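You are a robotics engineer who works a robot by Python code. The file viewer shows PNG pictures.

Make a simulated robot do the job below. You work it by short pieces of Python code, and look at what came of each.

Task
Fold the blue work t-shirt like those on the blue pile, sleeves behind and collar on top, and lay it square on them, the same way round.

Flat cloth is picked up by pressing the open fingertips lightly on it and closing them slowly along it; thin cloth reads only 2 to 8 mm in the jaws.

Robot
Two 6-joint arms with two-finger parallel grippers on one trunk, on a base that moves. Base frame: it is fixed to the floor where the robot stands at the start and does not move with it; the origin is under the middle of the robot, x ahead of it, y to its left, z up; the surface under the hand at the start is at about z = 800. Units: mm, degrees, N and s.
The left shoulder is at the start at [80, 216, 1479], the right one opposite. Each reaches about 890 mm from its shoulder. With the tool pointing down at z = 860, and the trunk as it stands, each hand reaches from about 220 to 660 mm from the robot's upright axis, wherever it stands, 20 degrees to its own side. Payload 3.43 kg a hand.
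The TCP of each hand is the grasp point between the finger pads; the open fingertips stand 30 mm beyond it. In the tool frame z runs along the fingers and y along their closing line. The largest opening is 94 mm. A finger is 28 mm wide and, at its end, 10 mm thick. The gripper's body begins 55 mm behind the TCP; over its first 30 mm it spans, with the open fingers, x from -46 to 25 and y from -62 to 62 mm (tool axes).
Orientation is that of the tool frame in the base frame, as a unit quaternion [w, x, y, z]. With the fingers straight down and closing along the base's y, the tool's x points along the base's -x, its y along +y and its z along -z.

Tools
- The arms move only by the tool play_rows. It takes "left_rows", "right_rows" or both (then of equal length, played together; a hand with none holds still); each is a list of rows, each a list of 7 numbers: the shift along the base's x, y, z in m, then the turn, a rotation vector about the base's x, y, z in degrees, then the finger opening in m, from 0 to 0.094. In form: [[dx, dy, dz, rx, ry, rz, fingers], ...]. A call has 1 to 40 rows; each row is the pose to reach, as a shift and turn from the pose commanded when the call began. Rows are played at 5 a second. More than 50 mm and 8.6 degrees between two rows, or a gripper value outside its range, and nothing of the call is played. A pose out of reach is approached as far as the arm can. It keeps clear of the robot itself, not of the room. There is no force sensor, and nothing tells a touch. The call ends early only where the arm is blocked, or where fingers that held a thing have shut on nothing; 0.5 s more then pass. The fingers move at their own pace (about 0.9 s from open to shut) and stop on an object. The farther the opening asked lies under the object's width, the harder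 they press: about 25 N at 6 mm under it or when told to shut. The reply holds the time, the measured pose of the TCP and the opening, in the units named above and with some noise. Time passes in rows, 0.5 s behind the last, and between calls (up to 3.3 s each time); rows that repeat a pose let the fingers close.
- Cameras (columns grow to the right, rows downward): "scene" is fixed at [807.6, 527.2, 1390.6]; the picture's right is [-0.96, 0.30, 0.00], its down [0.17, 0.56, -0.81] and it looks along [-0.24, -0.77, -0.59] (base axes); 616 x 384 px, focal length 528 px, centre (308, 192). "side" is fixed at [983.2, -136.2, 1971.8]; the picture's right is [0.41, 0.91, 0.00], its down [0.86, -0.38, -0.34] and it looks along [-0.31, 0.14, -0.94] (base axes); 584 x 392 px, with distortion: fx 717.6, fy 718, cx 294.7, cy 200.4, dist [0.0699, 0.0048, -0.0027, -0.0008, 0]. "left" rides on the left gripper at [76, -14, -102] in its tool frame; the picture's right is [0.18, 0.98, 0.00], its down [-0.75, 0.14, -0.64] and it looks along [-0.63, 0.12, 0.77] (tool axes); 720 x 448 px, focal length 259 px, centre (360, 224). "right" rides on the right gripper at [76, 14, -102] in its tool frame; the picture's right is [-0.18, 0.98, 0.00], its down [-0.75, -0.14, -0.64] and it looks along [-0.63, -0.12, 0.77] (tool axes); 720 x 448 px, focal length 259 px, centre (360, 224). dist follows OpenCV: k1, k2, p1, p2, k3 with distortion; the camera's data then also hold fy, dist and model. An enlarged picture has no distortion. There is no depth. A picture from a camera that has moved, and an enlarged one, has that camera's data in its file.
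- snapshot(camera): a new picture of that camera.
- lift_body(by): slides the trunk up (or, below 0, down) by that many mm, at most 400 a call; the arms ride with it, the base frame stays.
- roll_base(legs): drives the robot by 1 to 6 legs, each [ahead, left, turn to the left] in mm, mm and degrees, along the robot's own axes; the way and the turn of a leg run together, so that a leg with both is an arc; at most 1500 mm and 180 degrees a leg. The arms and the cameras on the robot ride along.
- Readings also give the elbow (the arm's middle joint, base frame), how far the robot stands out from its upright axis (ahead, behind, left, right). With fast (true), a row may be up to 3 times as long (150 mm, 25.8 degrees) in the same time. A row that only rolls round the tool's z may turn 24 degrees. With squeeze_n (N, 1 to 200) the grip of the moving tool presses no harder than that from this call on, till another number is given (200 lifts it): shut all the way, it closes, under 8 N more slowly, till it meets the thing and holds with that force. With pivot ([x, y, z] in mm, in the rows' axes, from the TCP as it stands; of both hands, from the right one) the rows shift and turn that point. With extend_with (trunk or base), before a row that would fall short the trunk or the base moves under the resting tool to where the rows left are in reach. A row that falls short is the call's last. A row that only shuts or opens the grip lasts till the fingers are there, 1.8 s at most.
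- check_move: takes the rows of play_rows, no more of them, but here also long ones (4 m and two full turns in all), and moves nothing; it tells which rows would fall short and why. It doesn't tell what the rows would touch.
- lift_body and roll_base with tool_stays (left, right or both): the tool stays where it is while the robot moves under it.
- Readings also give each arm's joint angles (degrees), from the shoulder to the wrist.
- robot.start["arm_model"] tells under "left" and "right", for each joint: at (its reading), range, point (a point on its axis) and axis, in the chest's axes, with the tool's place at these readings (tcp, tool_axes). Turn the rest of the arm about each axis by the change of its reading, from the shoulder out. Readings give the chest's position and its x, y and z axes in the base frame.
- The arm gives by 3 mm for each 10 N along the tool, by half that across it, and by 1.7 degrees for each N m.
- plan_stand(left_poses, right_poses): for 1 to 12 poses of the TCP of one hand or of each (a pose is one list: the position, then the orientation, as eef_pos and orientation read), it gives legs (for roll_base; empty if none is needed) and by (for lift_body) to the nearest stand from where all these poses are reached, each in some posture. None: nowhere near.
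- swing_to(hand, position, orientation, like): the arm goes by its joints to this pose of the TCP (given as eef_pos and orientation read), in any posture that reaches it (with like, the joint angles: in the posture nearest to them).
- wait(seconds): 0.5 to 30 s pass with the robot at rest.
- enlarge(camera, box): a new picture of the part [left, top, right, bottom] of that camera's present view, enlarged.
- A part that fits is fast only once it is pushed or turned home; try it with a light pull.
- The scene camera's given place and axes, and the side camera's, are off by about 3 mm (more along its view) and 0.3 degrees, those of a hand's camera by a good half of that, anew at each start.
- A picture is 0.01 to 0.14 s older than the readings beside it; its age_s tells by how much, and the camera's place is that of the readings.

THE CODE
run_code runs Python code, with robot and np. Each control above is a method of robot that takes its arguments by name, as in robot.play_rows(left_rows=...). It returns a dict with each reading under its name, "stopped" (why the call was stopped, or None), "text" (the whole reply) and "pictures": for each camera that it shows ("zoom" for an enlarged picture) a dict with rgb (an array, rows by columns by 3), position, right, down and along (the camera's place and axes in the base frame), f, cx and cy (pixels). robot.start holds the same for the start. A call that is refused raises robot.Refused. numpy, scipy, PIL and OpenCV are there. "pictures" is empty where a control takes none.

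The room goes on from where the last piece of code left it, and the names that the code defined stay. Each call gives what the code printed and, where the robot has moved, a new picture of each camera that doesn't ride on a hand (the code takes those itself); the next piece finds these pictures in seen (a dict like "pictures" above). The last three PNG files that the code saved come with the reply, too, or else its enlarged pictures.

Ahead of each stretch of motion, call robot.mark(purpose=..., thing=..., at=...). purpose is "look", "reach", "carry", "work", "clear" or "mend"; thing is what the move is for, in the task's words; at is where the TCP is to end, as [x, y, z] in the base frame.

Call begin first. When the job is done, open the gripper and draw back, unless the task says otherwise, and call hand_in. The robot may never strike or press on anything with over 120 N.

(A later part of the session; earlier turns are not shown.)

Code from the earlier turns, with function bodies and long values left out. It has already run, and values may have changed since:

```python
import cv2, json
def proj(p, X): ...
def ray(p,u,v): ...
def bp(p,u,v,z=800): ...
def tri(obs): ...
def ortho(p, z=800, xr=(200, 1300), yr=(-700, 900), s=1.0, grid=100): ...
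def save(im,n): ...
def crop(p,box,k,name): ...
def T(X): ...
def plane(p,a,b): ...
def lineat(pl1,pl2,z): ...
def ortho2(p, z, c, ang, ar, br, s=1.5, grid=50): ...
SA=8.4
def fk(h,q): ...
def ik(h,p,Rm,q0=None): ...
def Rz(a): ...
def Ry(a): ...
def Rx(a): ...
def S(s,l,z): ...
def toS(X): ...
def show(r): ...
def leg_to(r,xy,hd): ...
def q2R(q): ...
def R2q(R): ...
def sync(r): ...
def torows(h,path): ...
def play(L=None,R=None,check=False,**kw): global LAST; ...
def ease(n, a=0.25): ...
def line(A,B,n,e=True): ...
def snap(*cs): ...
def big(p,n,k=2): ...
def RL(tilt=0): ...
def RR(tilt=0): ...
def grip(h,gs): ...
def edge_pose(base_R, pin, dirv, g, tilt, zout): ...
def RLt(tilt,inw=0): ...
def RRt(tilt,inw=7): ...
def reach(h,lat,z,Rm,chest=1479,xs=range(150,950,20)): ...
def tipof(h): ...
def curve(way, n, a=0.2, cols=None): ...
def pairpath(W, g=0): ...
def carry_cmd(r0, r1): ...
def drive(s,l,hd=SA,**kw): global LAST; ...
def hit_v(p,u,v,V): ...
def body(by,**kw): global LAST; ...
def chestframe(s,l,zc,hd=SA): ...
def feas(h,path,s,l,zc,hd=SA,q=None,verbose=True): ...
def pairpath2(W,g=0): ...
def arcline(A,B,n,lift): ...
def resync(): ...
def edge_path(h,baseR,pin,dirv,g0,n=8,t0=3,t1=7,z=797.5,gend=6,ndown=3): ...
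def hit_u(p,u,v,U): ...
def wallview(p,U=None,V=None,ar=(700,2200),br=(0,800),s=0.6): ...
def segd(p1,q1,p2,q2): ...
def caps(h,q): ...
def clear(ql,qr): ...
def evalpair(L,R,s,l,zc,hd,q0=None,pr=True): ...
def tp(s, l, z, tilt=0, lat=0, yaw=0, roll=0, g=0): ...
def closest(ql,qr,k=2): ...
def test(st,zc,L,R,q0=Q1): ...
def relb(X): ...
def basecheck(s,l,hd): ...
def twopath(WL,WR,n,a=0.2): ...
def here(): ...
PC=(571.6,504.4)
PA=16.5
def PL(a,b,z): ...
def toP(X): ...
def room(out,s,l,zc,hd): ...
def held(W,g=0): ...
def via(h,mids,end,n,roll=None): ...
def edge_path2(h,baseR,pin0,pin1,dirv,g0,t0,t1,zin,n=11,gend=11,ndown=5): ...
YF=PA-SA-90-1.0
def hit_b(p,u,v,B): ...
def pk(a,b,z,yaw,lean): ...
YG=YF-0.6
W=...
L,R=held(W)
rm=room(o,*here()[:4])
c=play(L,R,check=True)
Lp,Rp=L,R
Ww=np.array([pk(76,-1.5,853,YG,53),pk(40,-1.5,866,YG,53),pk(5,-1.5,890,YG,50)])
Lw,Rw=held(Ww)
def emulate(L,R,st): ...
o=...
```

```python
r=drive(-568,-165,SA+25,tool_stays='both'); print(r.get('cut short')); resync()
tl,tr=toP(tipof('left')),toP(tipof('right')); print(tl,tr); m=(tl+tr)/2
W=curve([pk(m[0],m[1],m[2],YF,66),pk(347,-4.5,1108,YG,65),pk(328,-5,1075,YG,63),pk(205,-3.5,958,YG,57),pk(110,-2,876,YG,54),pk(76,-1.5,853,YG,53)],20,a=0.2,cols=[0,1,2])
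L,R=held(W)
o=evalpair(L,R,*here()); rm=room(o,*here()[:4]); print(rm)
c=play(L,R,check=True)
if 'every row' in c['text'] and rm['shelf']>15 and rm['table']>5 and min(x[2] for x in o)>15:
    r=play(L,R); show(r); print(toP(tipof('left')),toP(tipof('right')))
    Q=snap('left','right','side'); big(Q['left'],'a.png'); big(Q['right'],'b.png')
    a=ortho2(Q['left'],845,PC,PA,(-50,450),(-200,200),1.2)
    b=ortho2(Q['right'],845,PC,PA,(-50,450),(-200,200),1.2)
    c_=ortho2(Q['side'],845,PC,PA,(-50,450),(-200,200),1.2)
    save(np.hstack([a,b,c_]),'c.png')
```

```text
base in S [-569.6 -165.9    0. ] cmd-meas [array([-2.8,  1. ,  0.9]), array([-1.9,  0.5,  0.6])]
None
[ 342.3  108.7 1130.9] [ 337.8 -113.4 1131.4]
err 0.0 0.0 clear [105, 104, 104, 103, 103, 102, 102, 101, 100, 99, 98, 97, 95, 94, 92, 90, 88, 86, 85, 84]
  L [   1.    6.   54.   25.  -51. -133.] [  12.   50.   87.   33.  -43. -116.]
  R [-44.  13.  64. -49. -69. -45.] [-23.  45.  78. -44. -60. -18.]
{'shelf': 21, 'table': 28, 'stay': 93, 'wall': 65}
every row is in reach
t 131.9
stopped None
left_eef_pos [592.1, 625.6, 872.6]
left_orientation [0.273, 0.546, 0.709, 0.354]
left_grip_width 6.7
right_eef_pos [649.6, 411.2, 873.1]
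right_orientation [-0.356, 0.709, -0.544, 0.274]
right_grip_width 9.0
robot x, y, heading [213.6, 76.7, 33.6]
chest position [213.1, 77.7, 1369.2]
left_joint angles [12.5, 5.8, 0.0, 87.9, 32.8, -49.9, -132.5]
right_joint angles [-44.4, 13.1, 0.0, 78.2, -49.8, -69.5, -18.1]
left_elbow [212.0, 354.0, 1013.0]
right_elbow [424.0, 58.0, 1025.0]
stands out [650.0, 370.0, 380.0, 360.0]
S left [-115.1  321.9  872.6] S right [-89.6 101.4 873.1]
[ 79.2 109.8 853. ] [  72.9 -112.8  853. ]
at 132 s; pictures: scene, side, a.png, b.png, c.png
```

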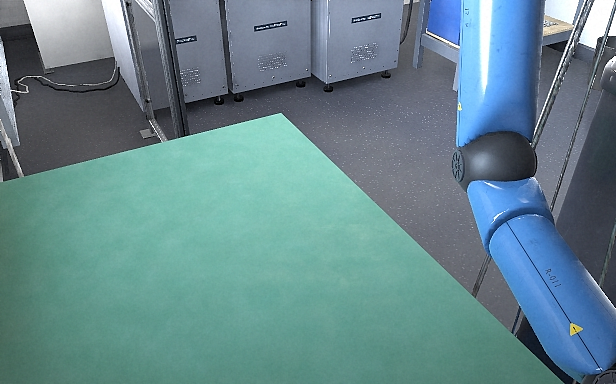

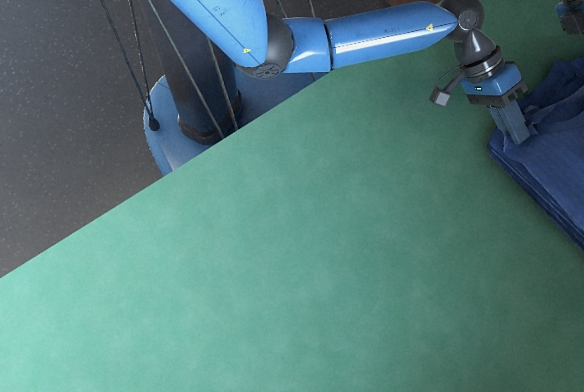

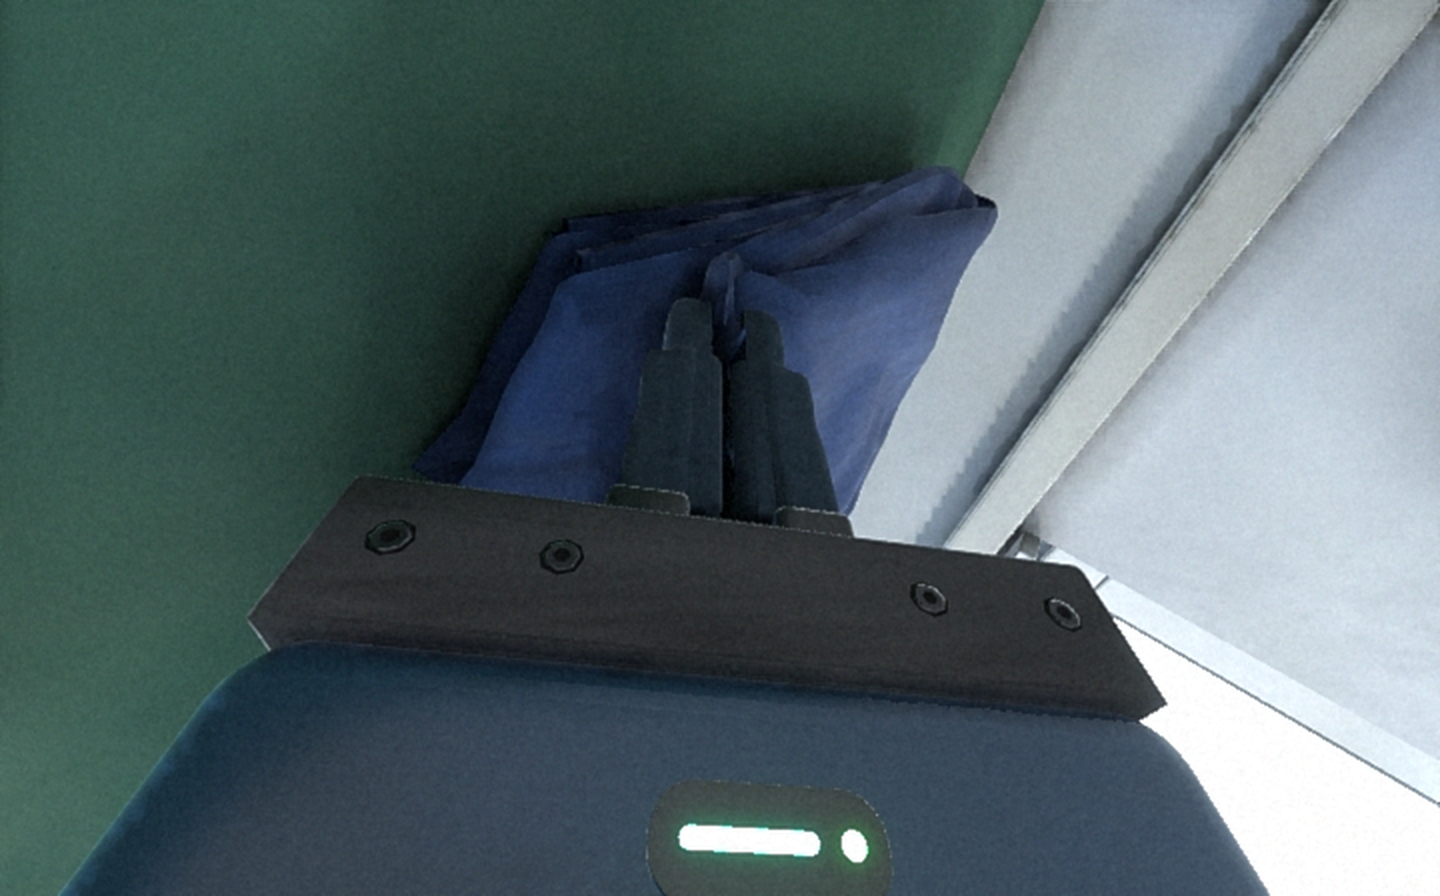

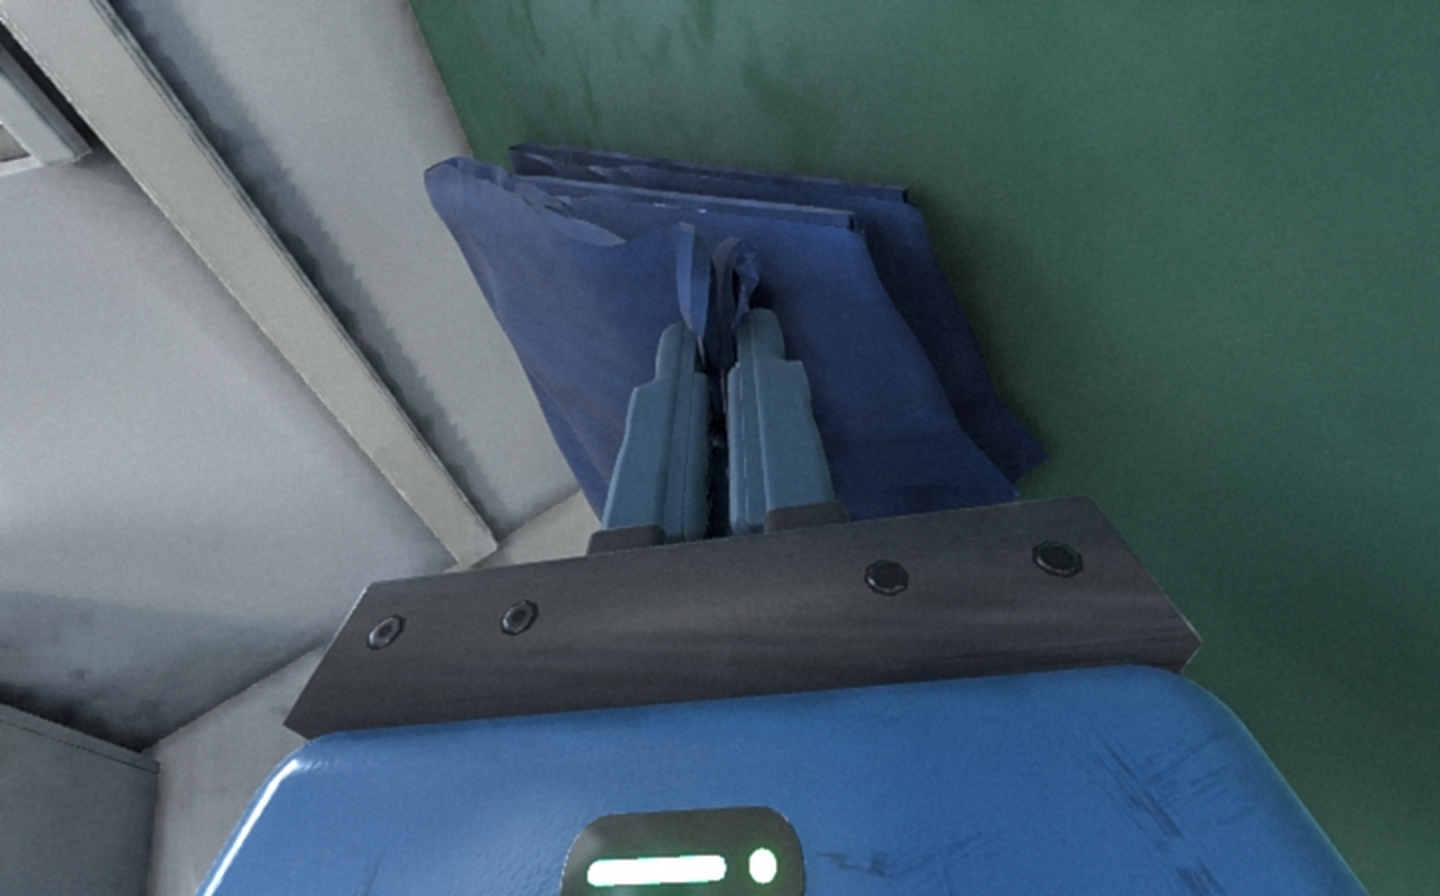

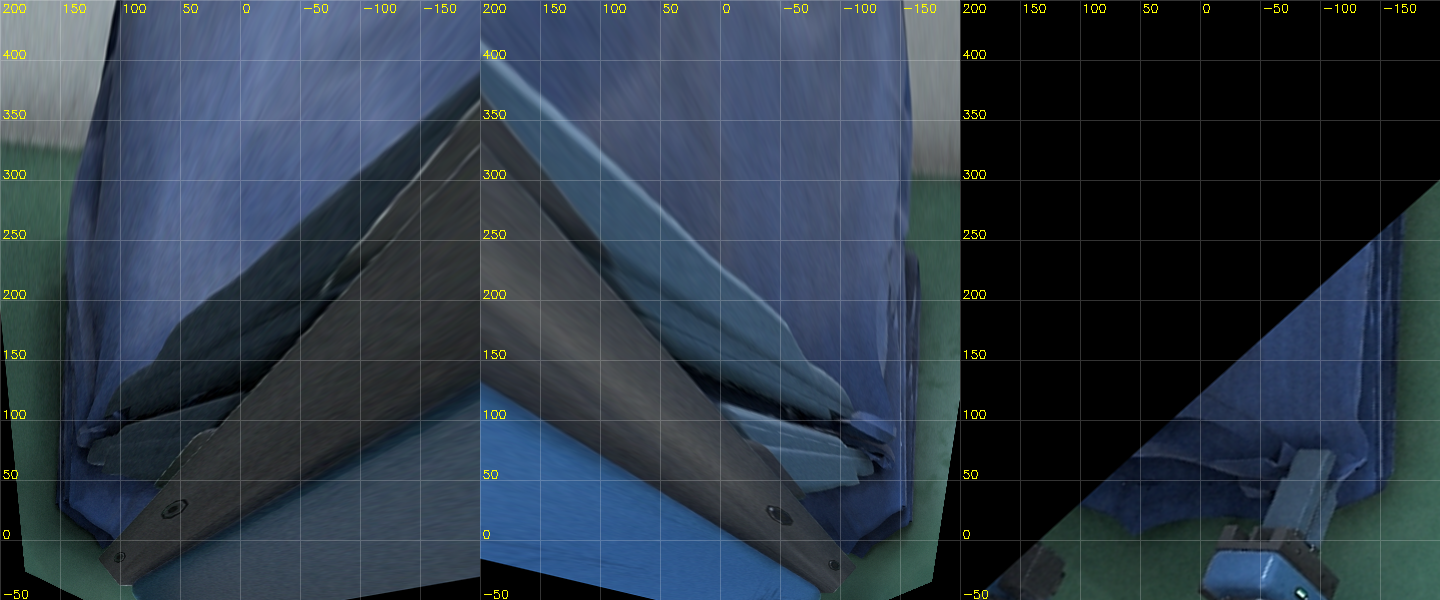

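```python
QL=Q
zl=robot.enlarge(camera='left',box=[380,60,520,150])['pictures']['zoom']
zr=robot.enlarge(camera='right',box=[195,55,335,145])['pictures']['zoom']
zs=robot.enlarge(camera='side',box=[464,40,584,260])['pictures']['zoom']
for uv in [(995,210),(985,198),(945,168),(885,182)]: print('L',uv,hit_b(Q['left'],uv[0]/2,uv[1]/2,126))
for uv in [(427,175),(455,158),(515,175),(515,148)]: print('R',uv,hit_b(Q['right'],uv[0]/2,uv[1]/2,-141))
print(toP(Q['left']['position']),toP(Q['right']['position']))
```

```text
L (995, 210) [300.4 126.  873. ]
L (985, 198) [322.2 126.  861.7]
L (945, 168) [374.6 126.  820. ]
L (885, 182) [277.8 126.  816.1]
R (427, 175) [ 541.8 -141.   838.9]
R (455, 158) [ 636.6 -141.   791.4]
R (515, 175) [ 354.8 -141.   813.9]
R (515, 148) [ 544.7 -141.   752.5]
[-35.6 189.4 923.2] [ -45.  -185.9  922.2]
at 132 s; pictures: 211_zoom.png, 212_zoom.png, 213_zoom.png
```

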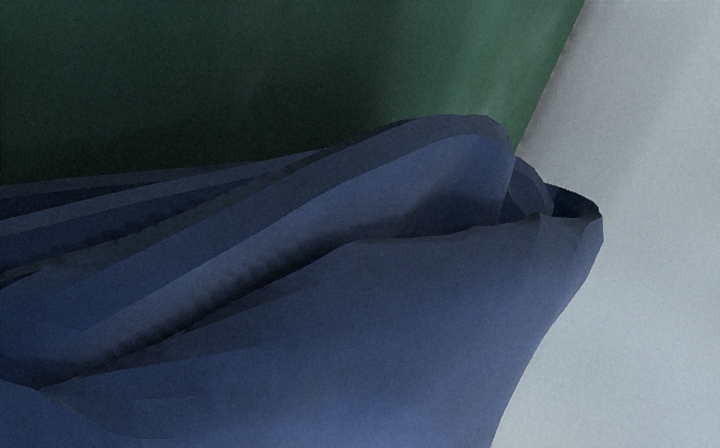

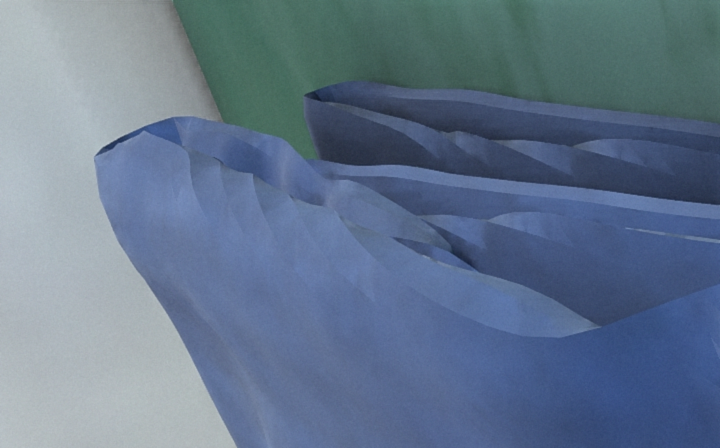

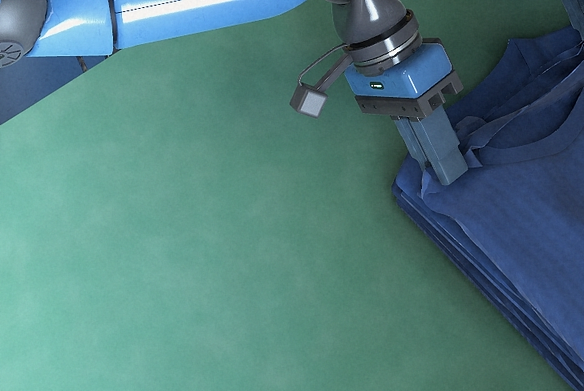

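```python
pts=[(75,854,53,20),(72,855,53,26),(58,855,54,26),(38,855,55,26),(16,856,55,26),(-6,861,54,28),(-26,880,51,40),(-42,912,46,56),(-52,950,40,72),(-56,984,34,86),(-57,1000,31,94)]
L=[];R=[]
for a_,z_,ln,g in pts:
    l1,r1=held(np.array([pk(a_,-1.5,z_,YG,ln)]),g=g); L+=l1;R+=r1
o=evalpair(L,R,*here()); rm=room(o,*here()[:4]); print(rm)
c=play(L,R,check=True)
robot.mark(purpose='clear',thing='folded blue work t-shirt on the blue pile',at=[float(v) for v in L[-1][0]])
if 'every row' in c['text'] and rm['shelf']>15 and rm['table']>5 and rm['wall']>25 and min(x[2] for x in o)>15:
    r=play(L,R); show(r)
    Q=snap('left','right','side'); big(Q['left'],'a.png'); big(Q['right'],'b.png')
    a=ortho2(Q['left'],850,PC,PA,(-50,450),(-200,200),1.2)
    b=ortho2(Q['right'],850,PC,PA,(-50,450),(-200,200),1.2)
    c_=ortho2(Q['side'],850,PC,PA,(-50,450),(-200,200),1.2)
    save(np.hstack([a,b,c_]),'c.png')
```

```text
err 0.0 0.0 clear [84, 84, 81, 77, 73, 68, 67, 71, 80, 90, 94]
  L [  12.   -7.   88.   18. -106. -139.] [  21.    7.  126.   38.  -50. -117.]
  R [ -57.    7.   78.  -53. -114.  -36.] [-44.  16. 112. -32. -70. -13.]
{'shelf': 72, 'table': 29, 'stay': 39, 'wall': 89}
every row is in reach
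t 134.7
stopped None
left_eef_pos [472.0, 590.3, 1026.9]
left_orientation [0.163, 0.586, 0.764, 0.214]
left_grip_width 93.9
right_eef_pos [529.4, 374.9, 1026.4]
right_orientation [-0.212, 0.766, -0.585, 0.163]
right_grip_width 93.7
robot x, y, heading [213.6, 76.7, 33.6]
chest position [213.3, 78.2, 1369.1]
left_joint angles [17.8, 6.2, 0.0, 126.8, 18.5, -106.0, -116.8]
right_joint angles [-52.5, 16.1, 0.0, 112.9, -32.3, -114.1, -36.6]
left_elbow [208.0, 361.0, 1013.0]
right_elbow [408.0, 78.0, 1031.0]
stands out [560.0, 370.0, 400.0, 360.0]
S left [-239.1  304.5 1026.9] S right [-213.8   83.  1026.4]
at 135 s; pictures: scene, side, a.png, b.png, c.png
```

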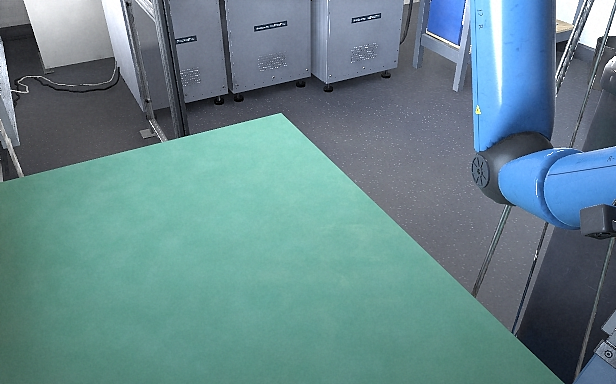

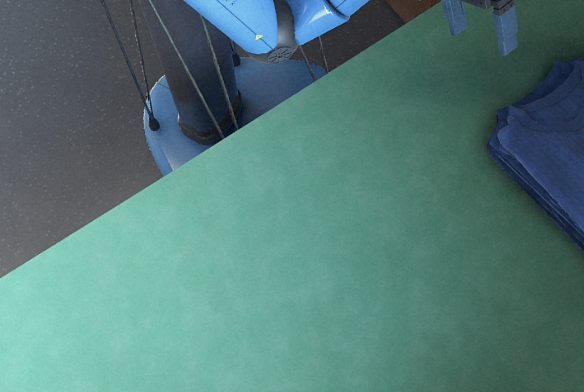

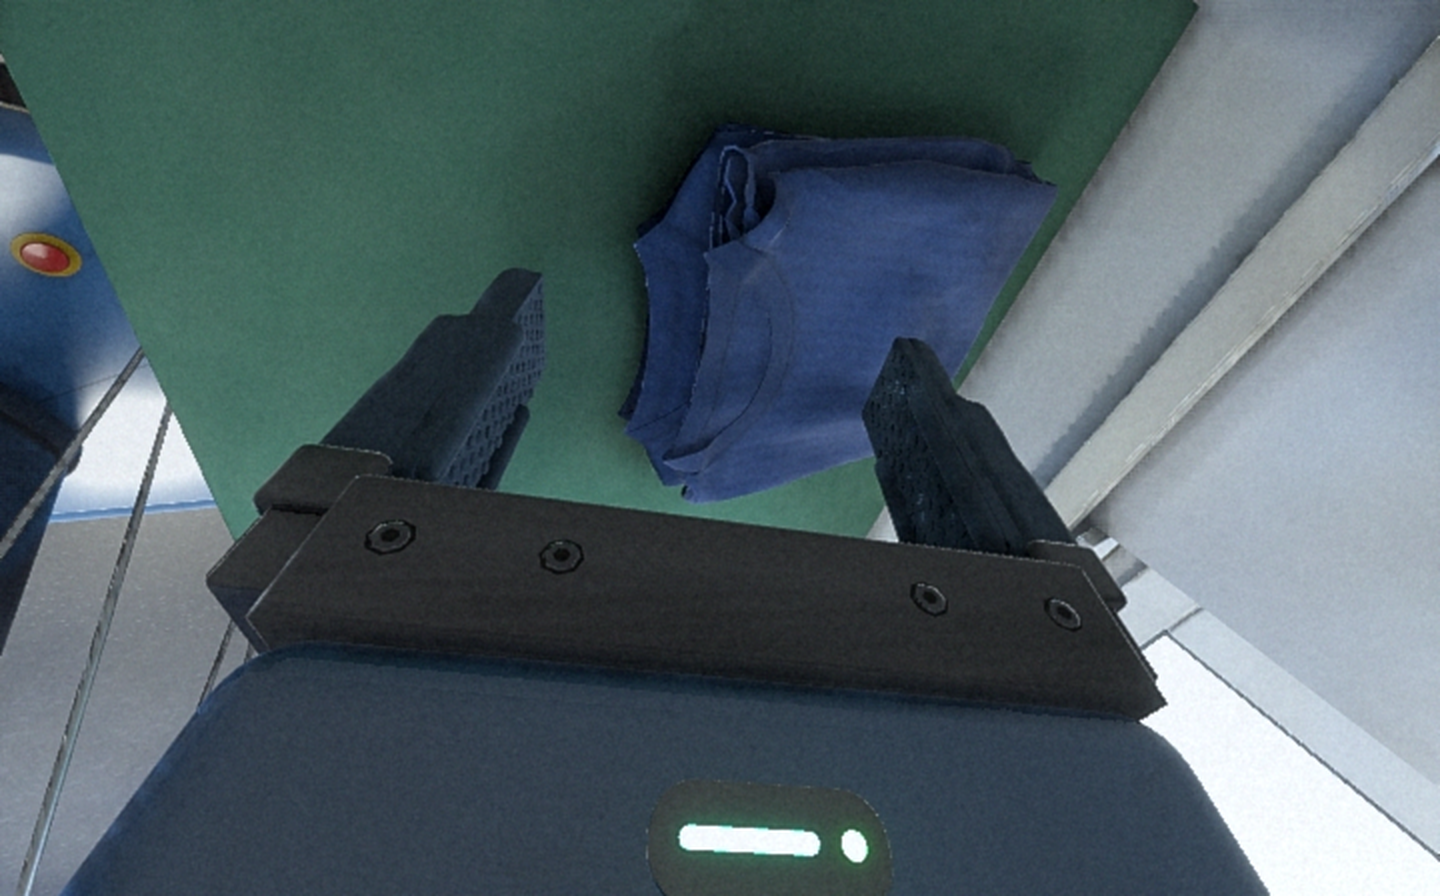

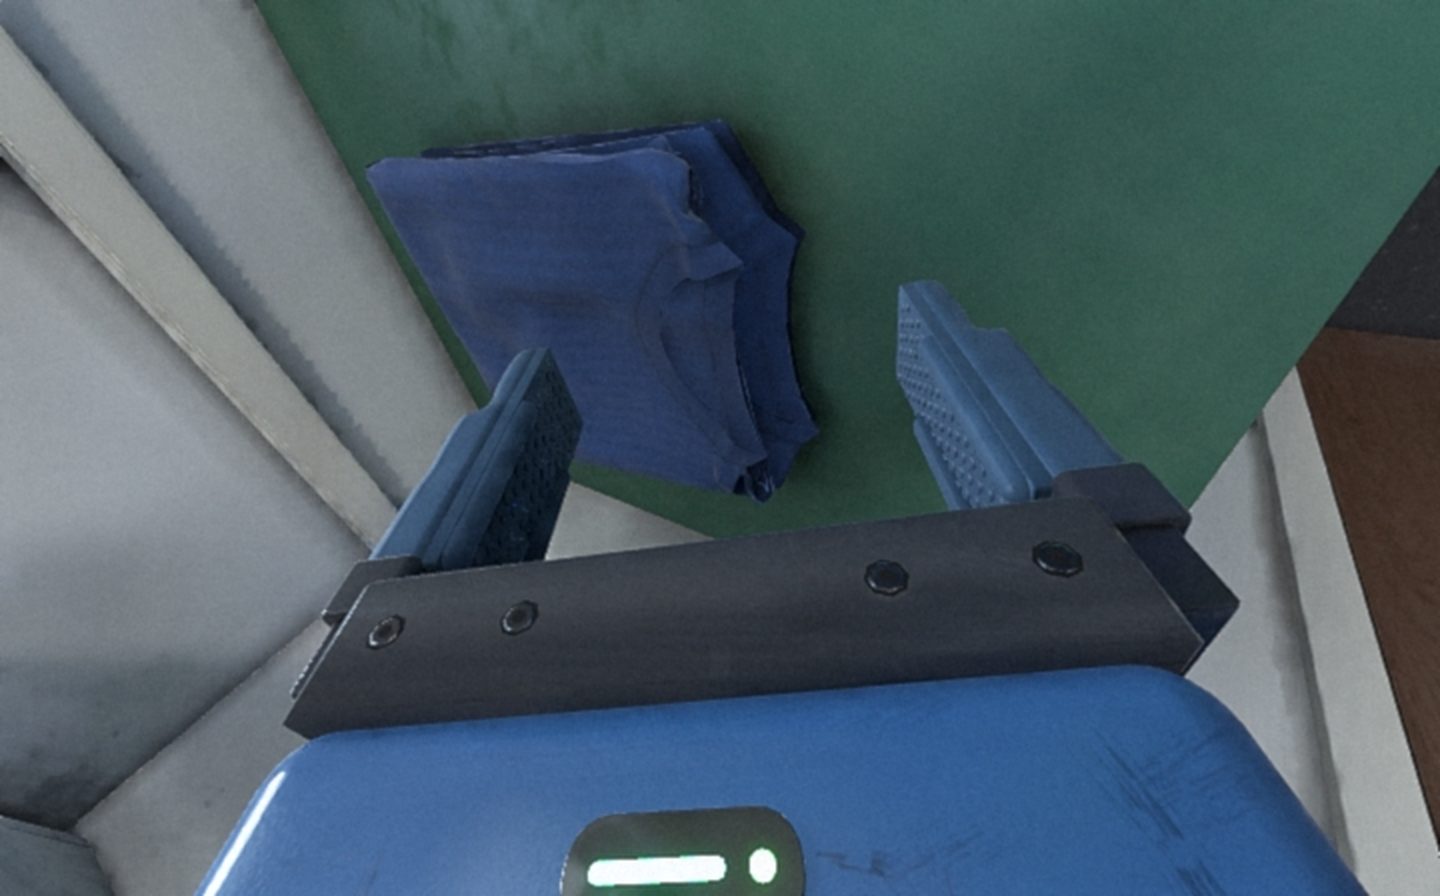

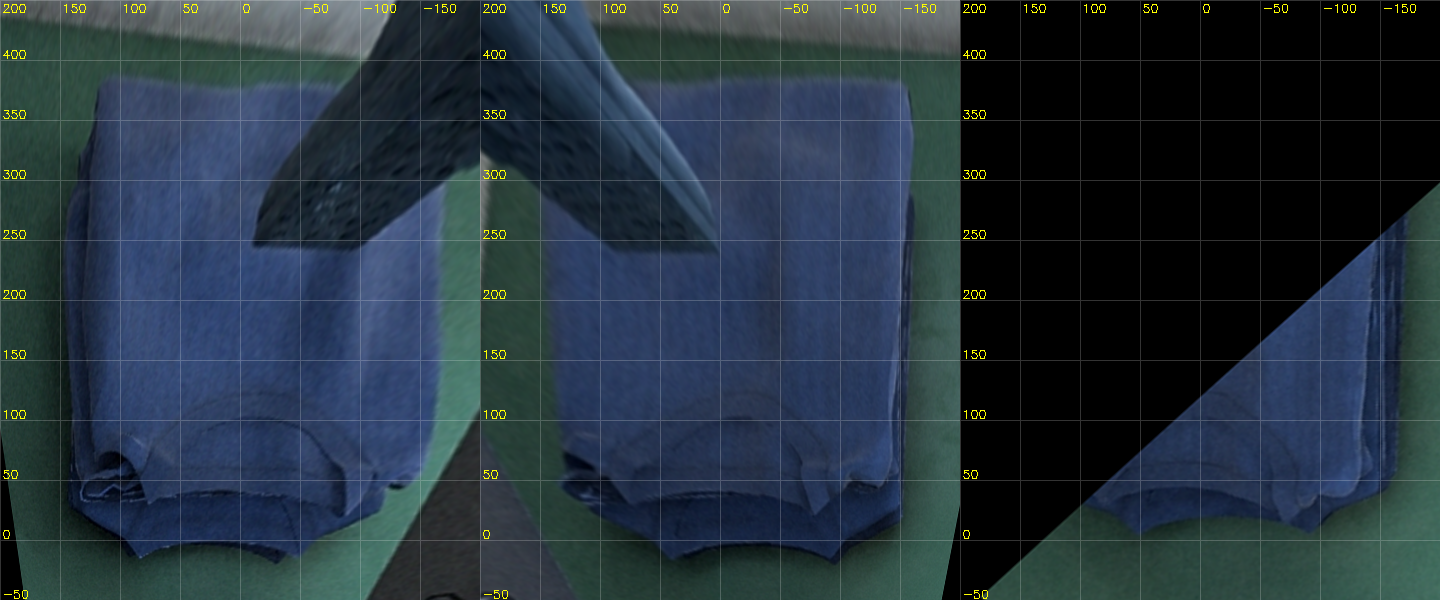

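```python
QF=Q
zl=robot.enlarge(camera='left',box=[290,50,450,260])['pictures']['zoom']
zr=robot.enlarge(camera='right',box=[280,50,430,260])['pictures']['zoom']
zl2=robot.enlarge(camera='left',box=[330,55,420,145])['pictures']['zoom']
zr2=robot.enlarge(camera='right',box=[305,55,395,150])['pictures']['zoom']
zs=robot.enlarge(camera='side',box=[480,55,584,180])['pictures']['zoom']
def br(im,k=1.7): return np.clip(im.astype(float)*k,0,255).astype(np.uint8)
save(br(np.hstack([zl['rgb'],zr['rgb']])),'a.png'); save(br(np.hstack([zl2['rgb'],zr2['rgb']])),'b.png'); save(br(cv2.resize(zs['rgb'],None,fx=1.8,fy=1.8)),'c.png')
```

```text
at 135 s; pictures: a.png, b.png, c.png
```

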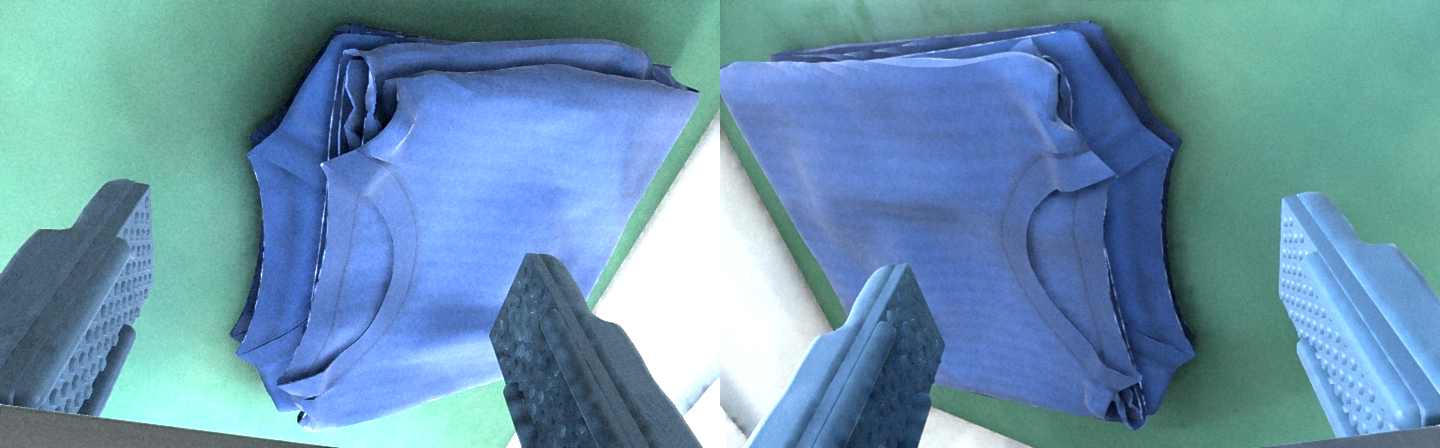

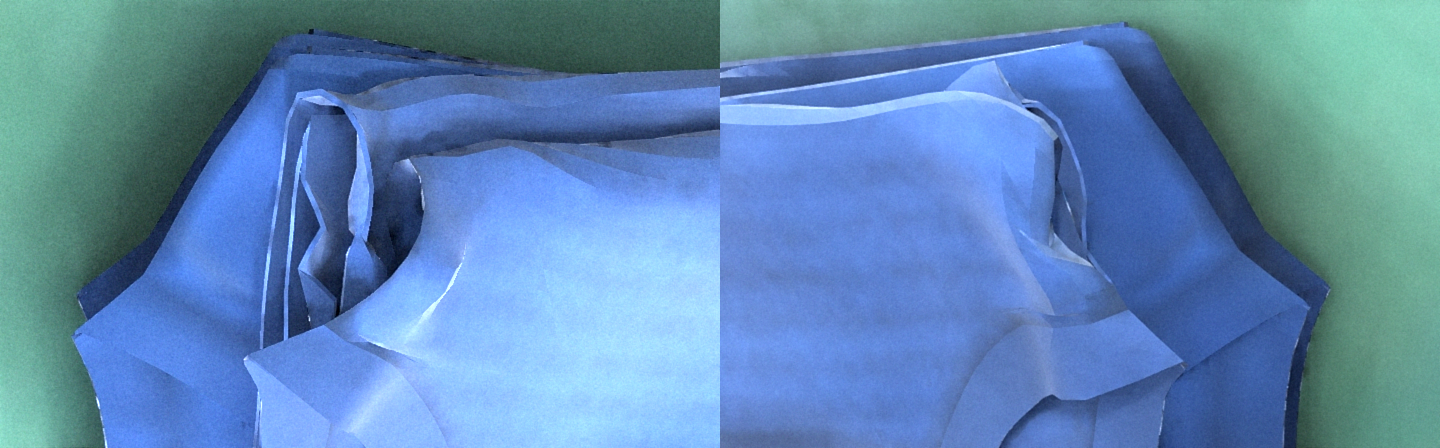

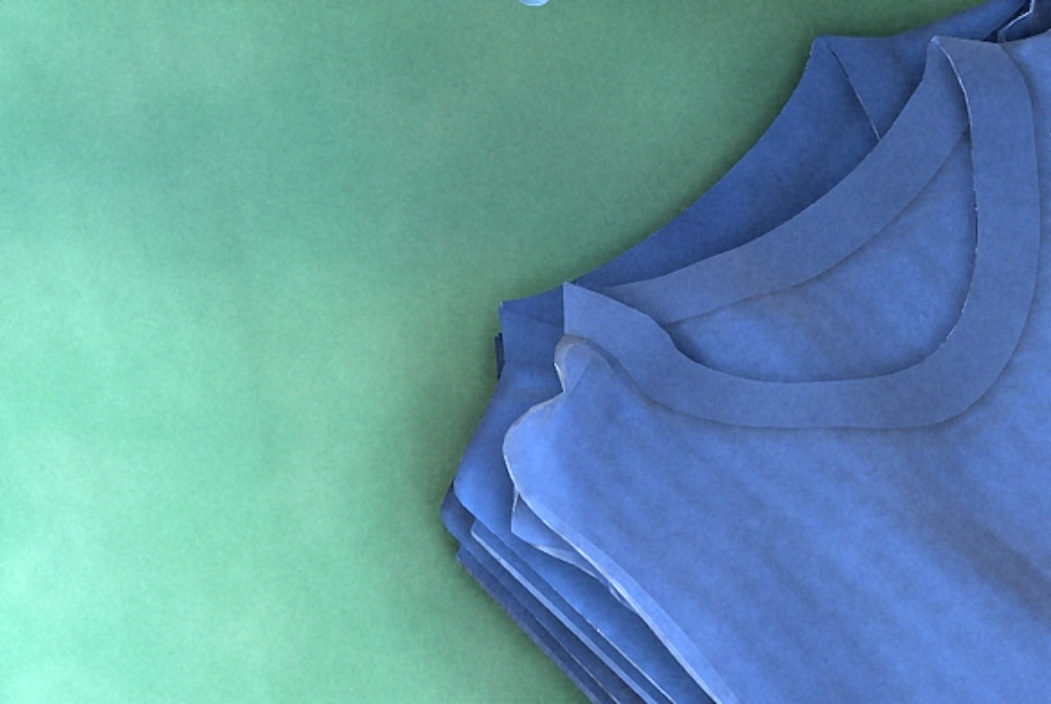

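```python
from PIL import Image
ps={}
for c in ['scene','side','left','right']:
    r=robot.snapshot(camera=c)
    ps[c]=r['pictures'][c]
    print(c, ps[c]['rgb'].shape, ps[c]['position'])
Image.fromarray(ps['side']['rgb']).resize((1168,784),Image.LANCZOS).save('fin_side.png')
Image.fromarray(ps['scene']['rgb']).resize((1232,768),Image.LANCZOS).save('fin_scene.png')
Image.fromarray(np.vstack([ps['left']['rgb'],ps['right']['rgb']])).save('fin_hands.png')
```

```text
scene (384, 616, 3) [ 807.6  527.2 1390.6]
side (392, 584, 3) [ 983.2 -136.2 1971.8]
left (448, 720, 3) [ 387.7  646.2 1107.9]
right (448, 720, 3) [ 486.   283.8 1106.5]
at 135 s; pictures: fin_side.png, fin_scene.png, fin_hands.png
```

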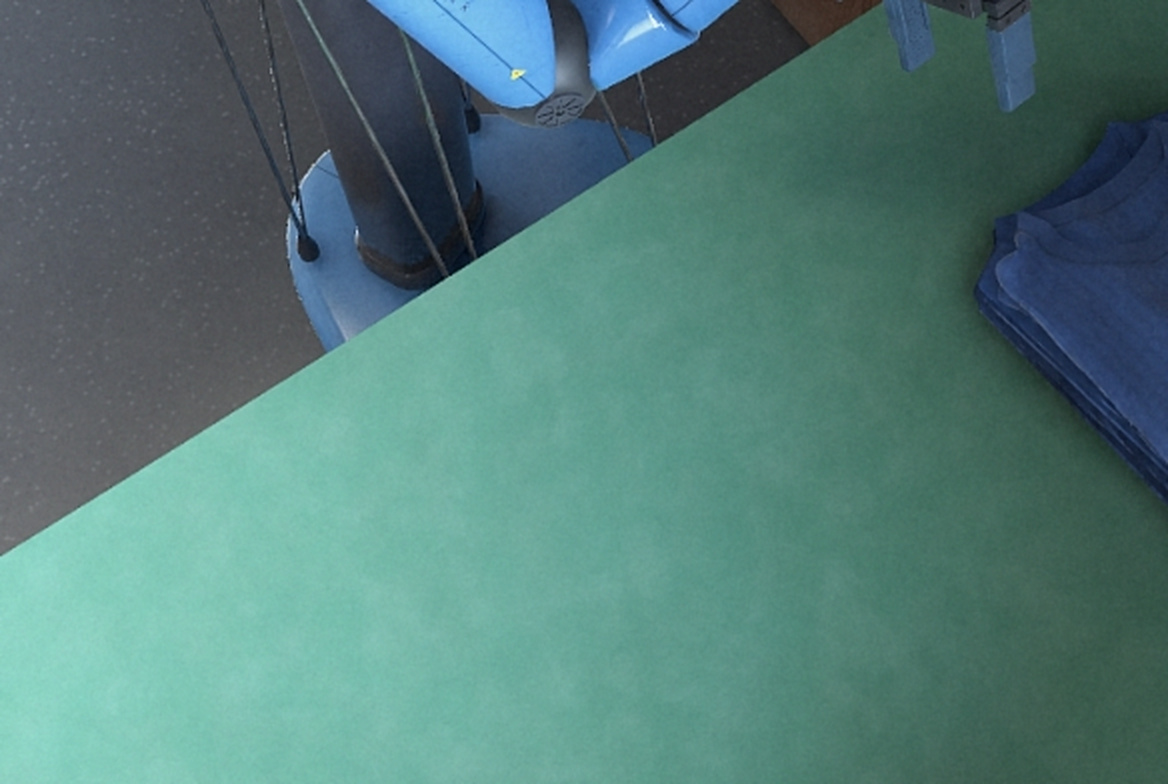

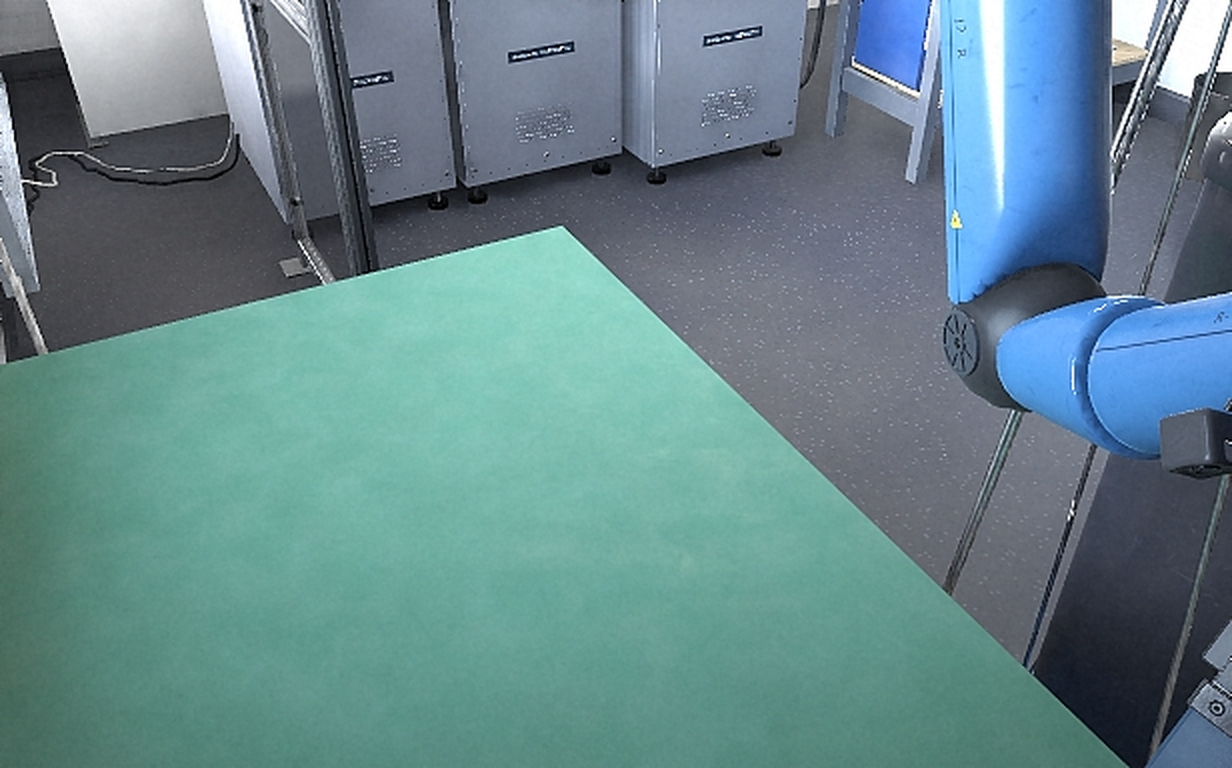

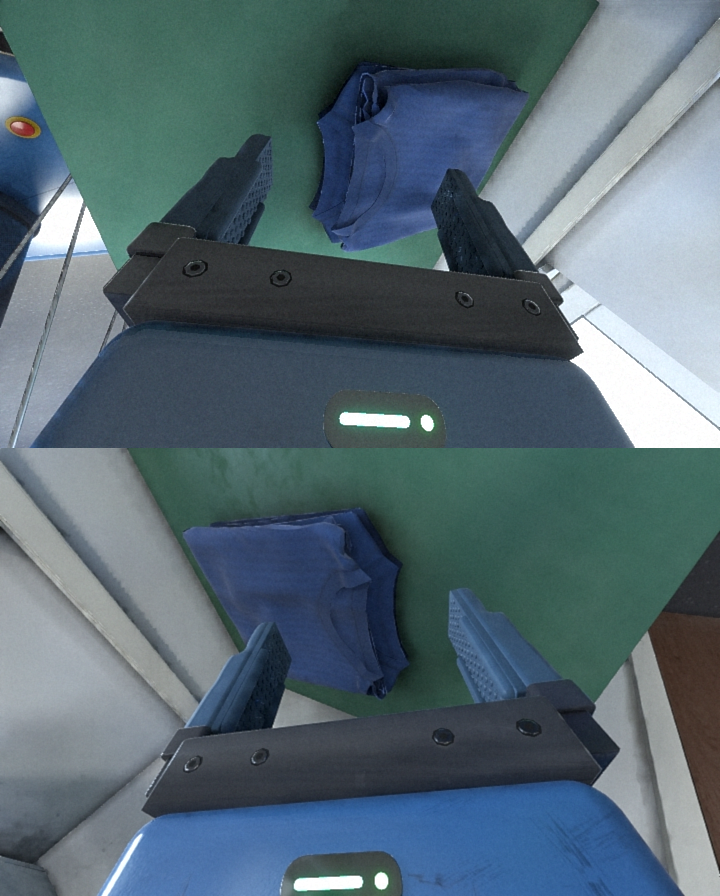

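```python
zl=robot.enlarge(camera='left',box=[290,40,560,270])['pictures']['zoom']
zr=robot.enlarge(camera='right',box=[160,40,430,270])['pictures']['zoom']
zs=robot.enlarge(camera='side',box=[454,40,584,260])['pictures']['zoom']
for z,n in [(zl,'zl.png'),(zr,'zr.png'),(zs,'zs.png')]:
    print(z['rgb'].shape)
    im=np.clip((z['rgb']/255.)**0.7*300,0,255).astype(np.uint8)
    Image.fromarray(im).resize((im.shape[1]*2,im.shape[0]*2),Image.LANCZOS).save(n)
```

```text
(448, 720, 3)
(448, 720, 3)
(391, 584, 3)
at 135 s; pictures: zl.png, zr.png, zs.png
```

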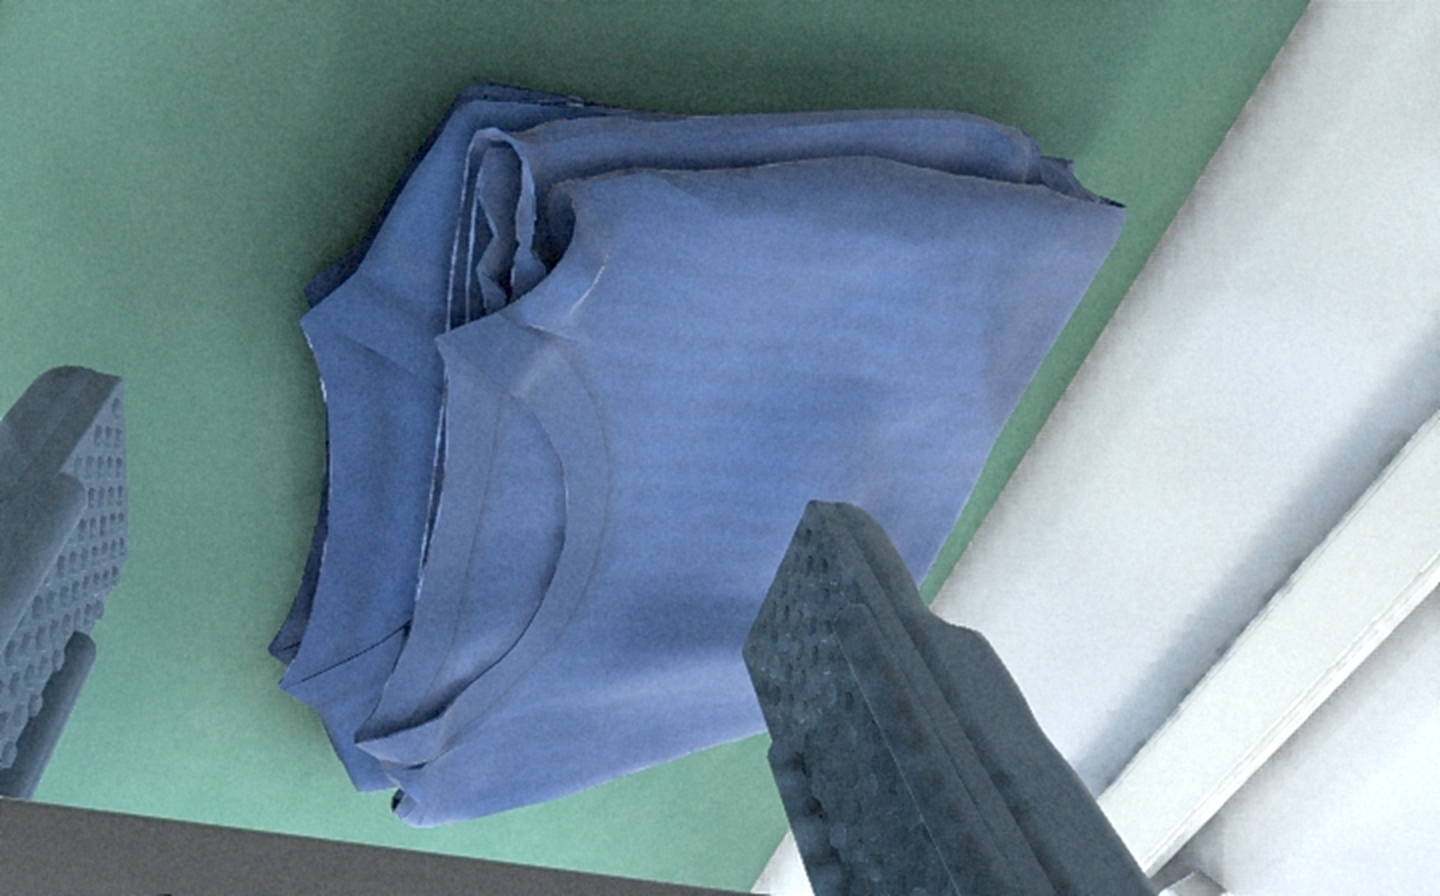

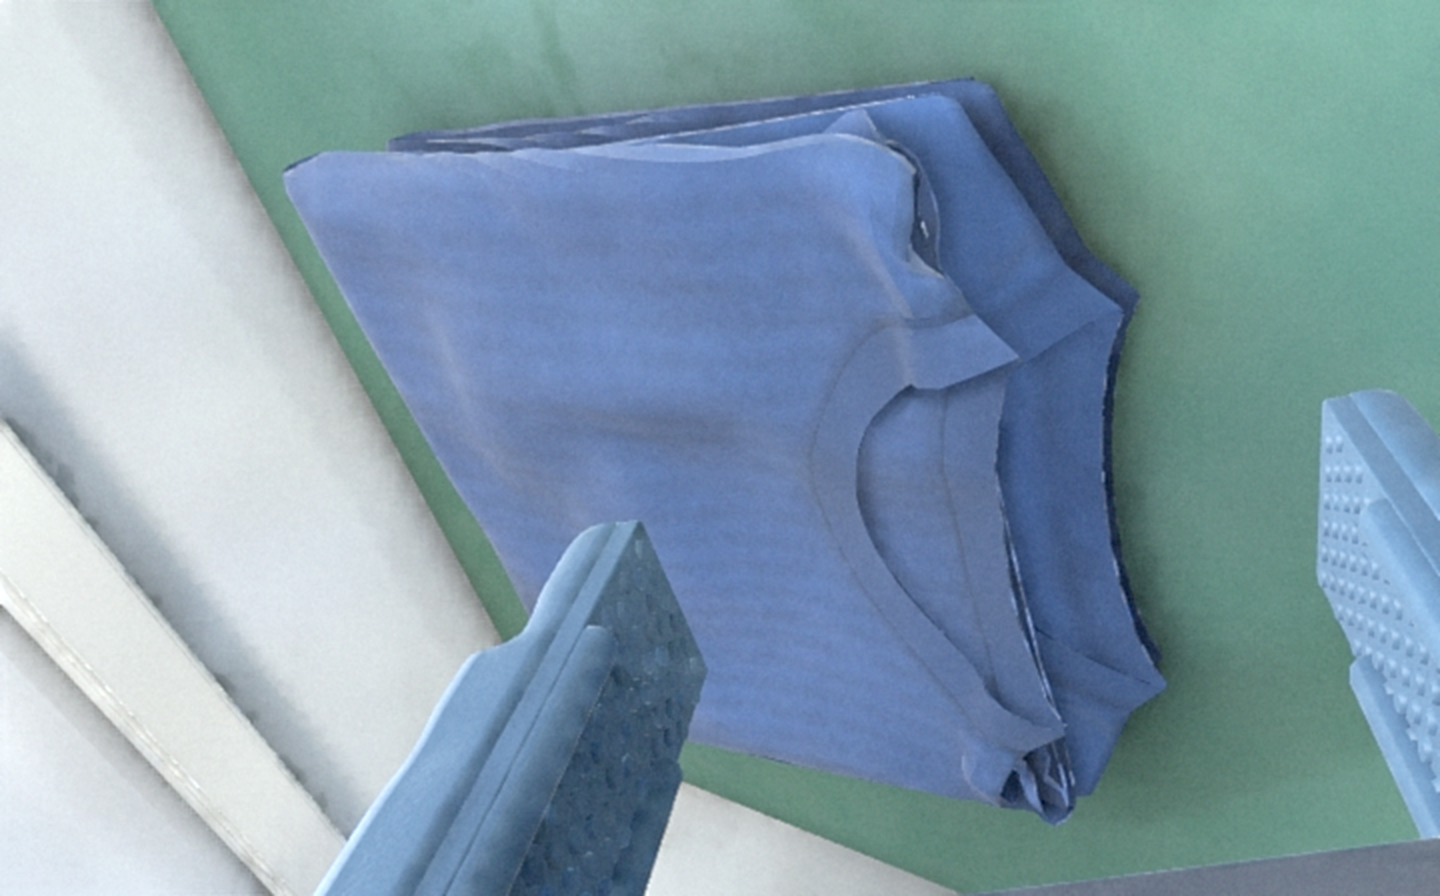

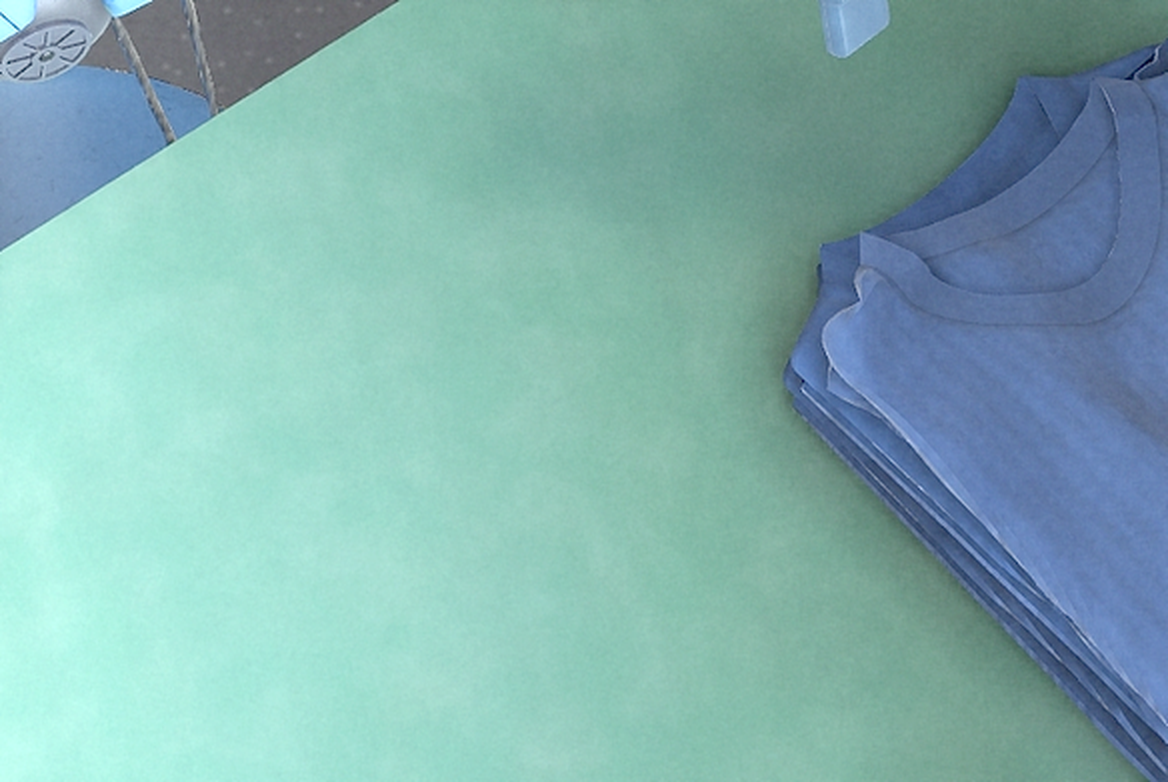

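```python
def T(*o):
    X,e=tri([(p,u/2,v/2) for p,u,v in o]); return toP(X),e
print('our L tip',T((zl,436,338),(zr,1066,733),(zs,1097,79)))
print('our R tip',T((zl,355,741),(zr,1019,357),(zs,862,233)))
print('pile L tip',T((zl,300,322),(zr,1166,686),(zs,1020,77)))
print('pile R tip',T((zl,280,686),(zr,1122,313),(zs,822,245)))
for z in (835,845,855):
    print(z,'far L',toP(bp(zl,1126/2,208/2,z)),'far R',toP(bp(zr,284/2,175/2,z)))
for z in (803,815,826):
    print(z,'pile far L',toP(bp(zl,1073/2,160/2,z)),'pile far R',toP(bp(zr,390/2,140/2,z)))
o1=ortho2(zl,848,PC,16.5,(-50,420),(-200,200),1.6)
o2=ortho2(zr,848,PC,16.5,(-50,420),(-200,200),1.6)
im=np.hstack([o1,o2]); im=np.clip((im/255.)**0.7*300,0,255).astype(np.uint8)
save(im,'fin_ortho.png')
```

```text
our L tip (array([ 30.2,  77. , 850.6]), [array([ 0.6, -0.8]), array([-0.4,  2.3]), array([-1.9,  1.6])])
our R tip (array([ 15.3, -78.9, 858. ]), [array([0.7, 0.8]), array([1. , 5.3]), array([-1.9,  2.3])])
pile L tip (array([-5.000e-01,  7.050e+01,  8.194e+02]), [array([-0.2,  0. ]), array([-0.1,  2.9]), array([-1.2,  2. ])])
pile R tip (array([ 2.000e-01, -7.680e+01,  8.199e+02]), [array([0.5, 0.9]), array([0.5, 5.6]), array([-2. ,  2.4])])
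835 far L [409.7 112.9 835. ] far R [ 406.6 -153.8  835. ]
845 far L [389.7 115.6 845. ] far R [ 386.3 -155.   845. ]
855 far L [369.7 118.4 855. ] far R [ 366.  -156.3  855. ]
803 pile far L [403.3 124.6 803. ] pile far R [ 364.2 -156.5  803. ]
815 pile far L [382.1 127.1 815. ] pile far R [ 344.1 -157.7  815. ]
826 pile far L [362.6 129.4 826. ] pile far R [ 325.6 -158.8  826. ]
at 135 s; pictures: fin_ortho.png
```

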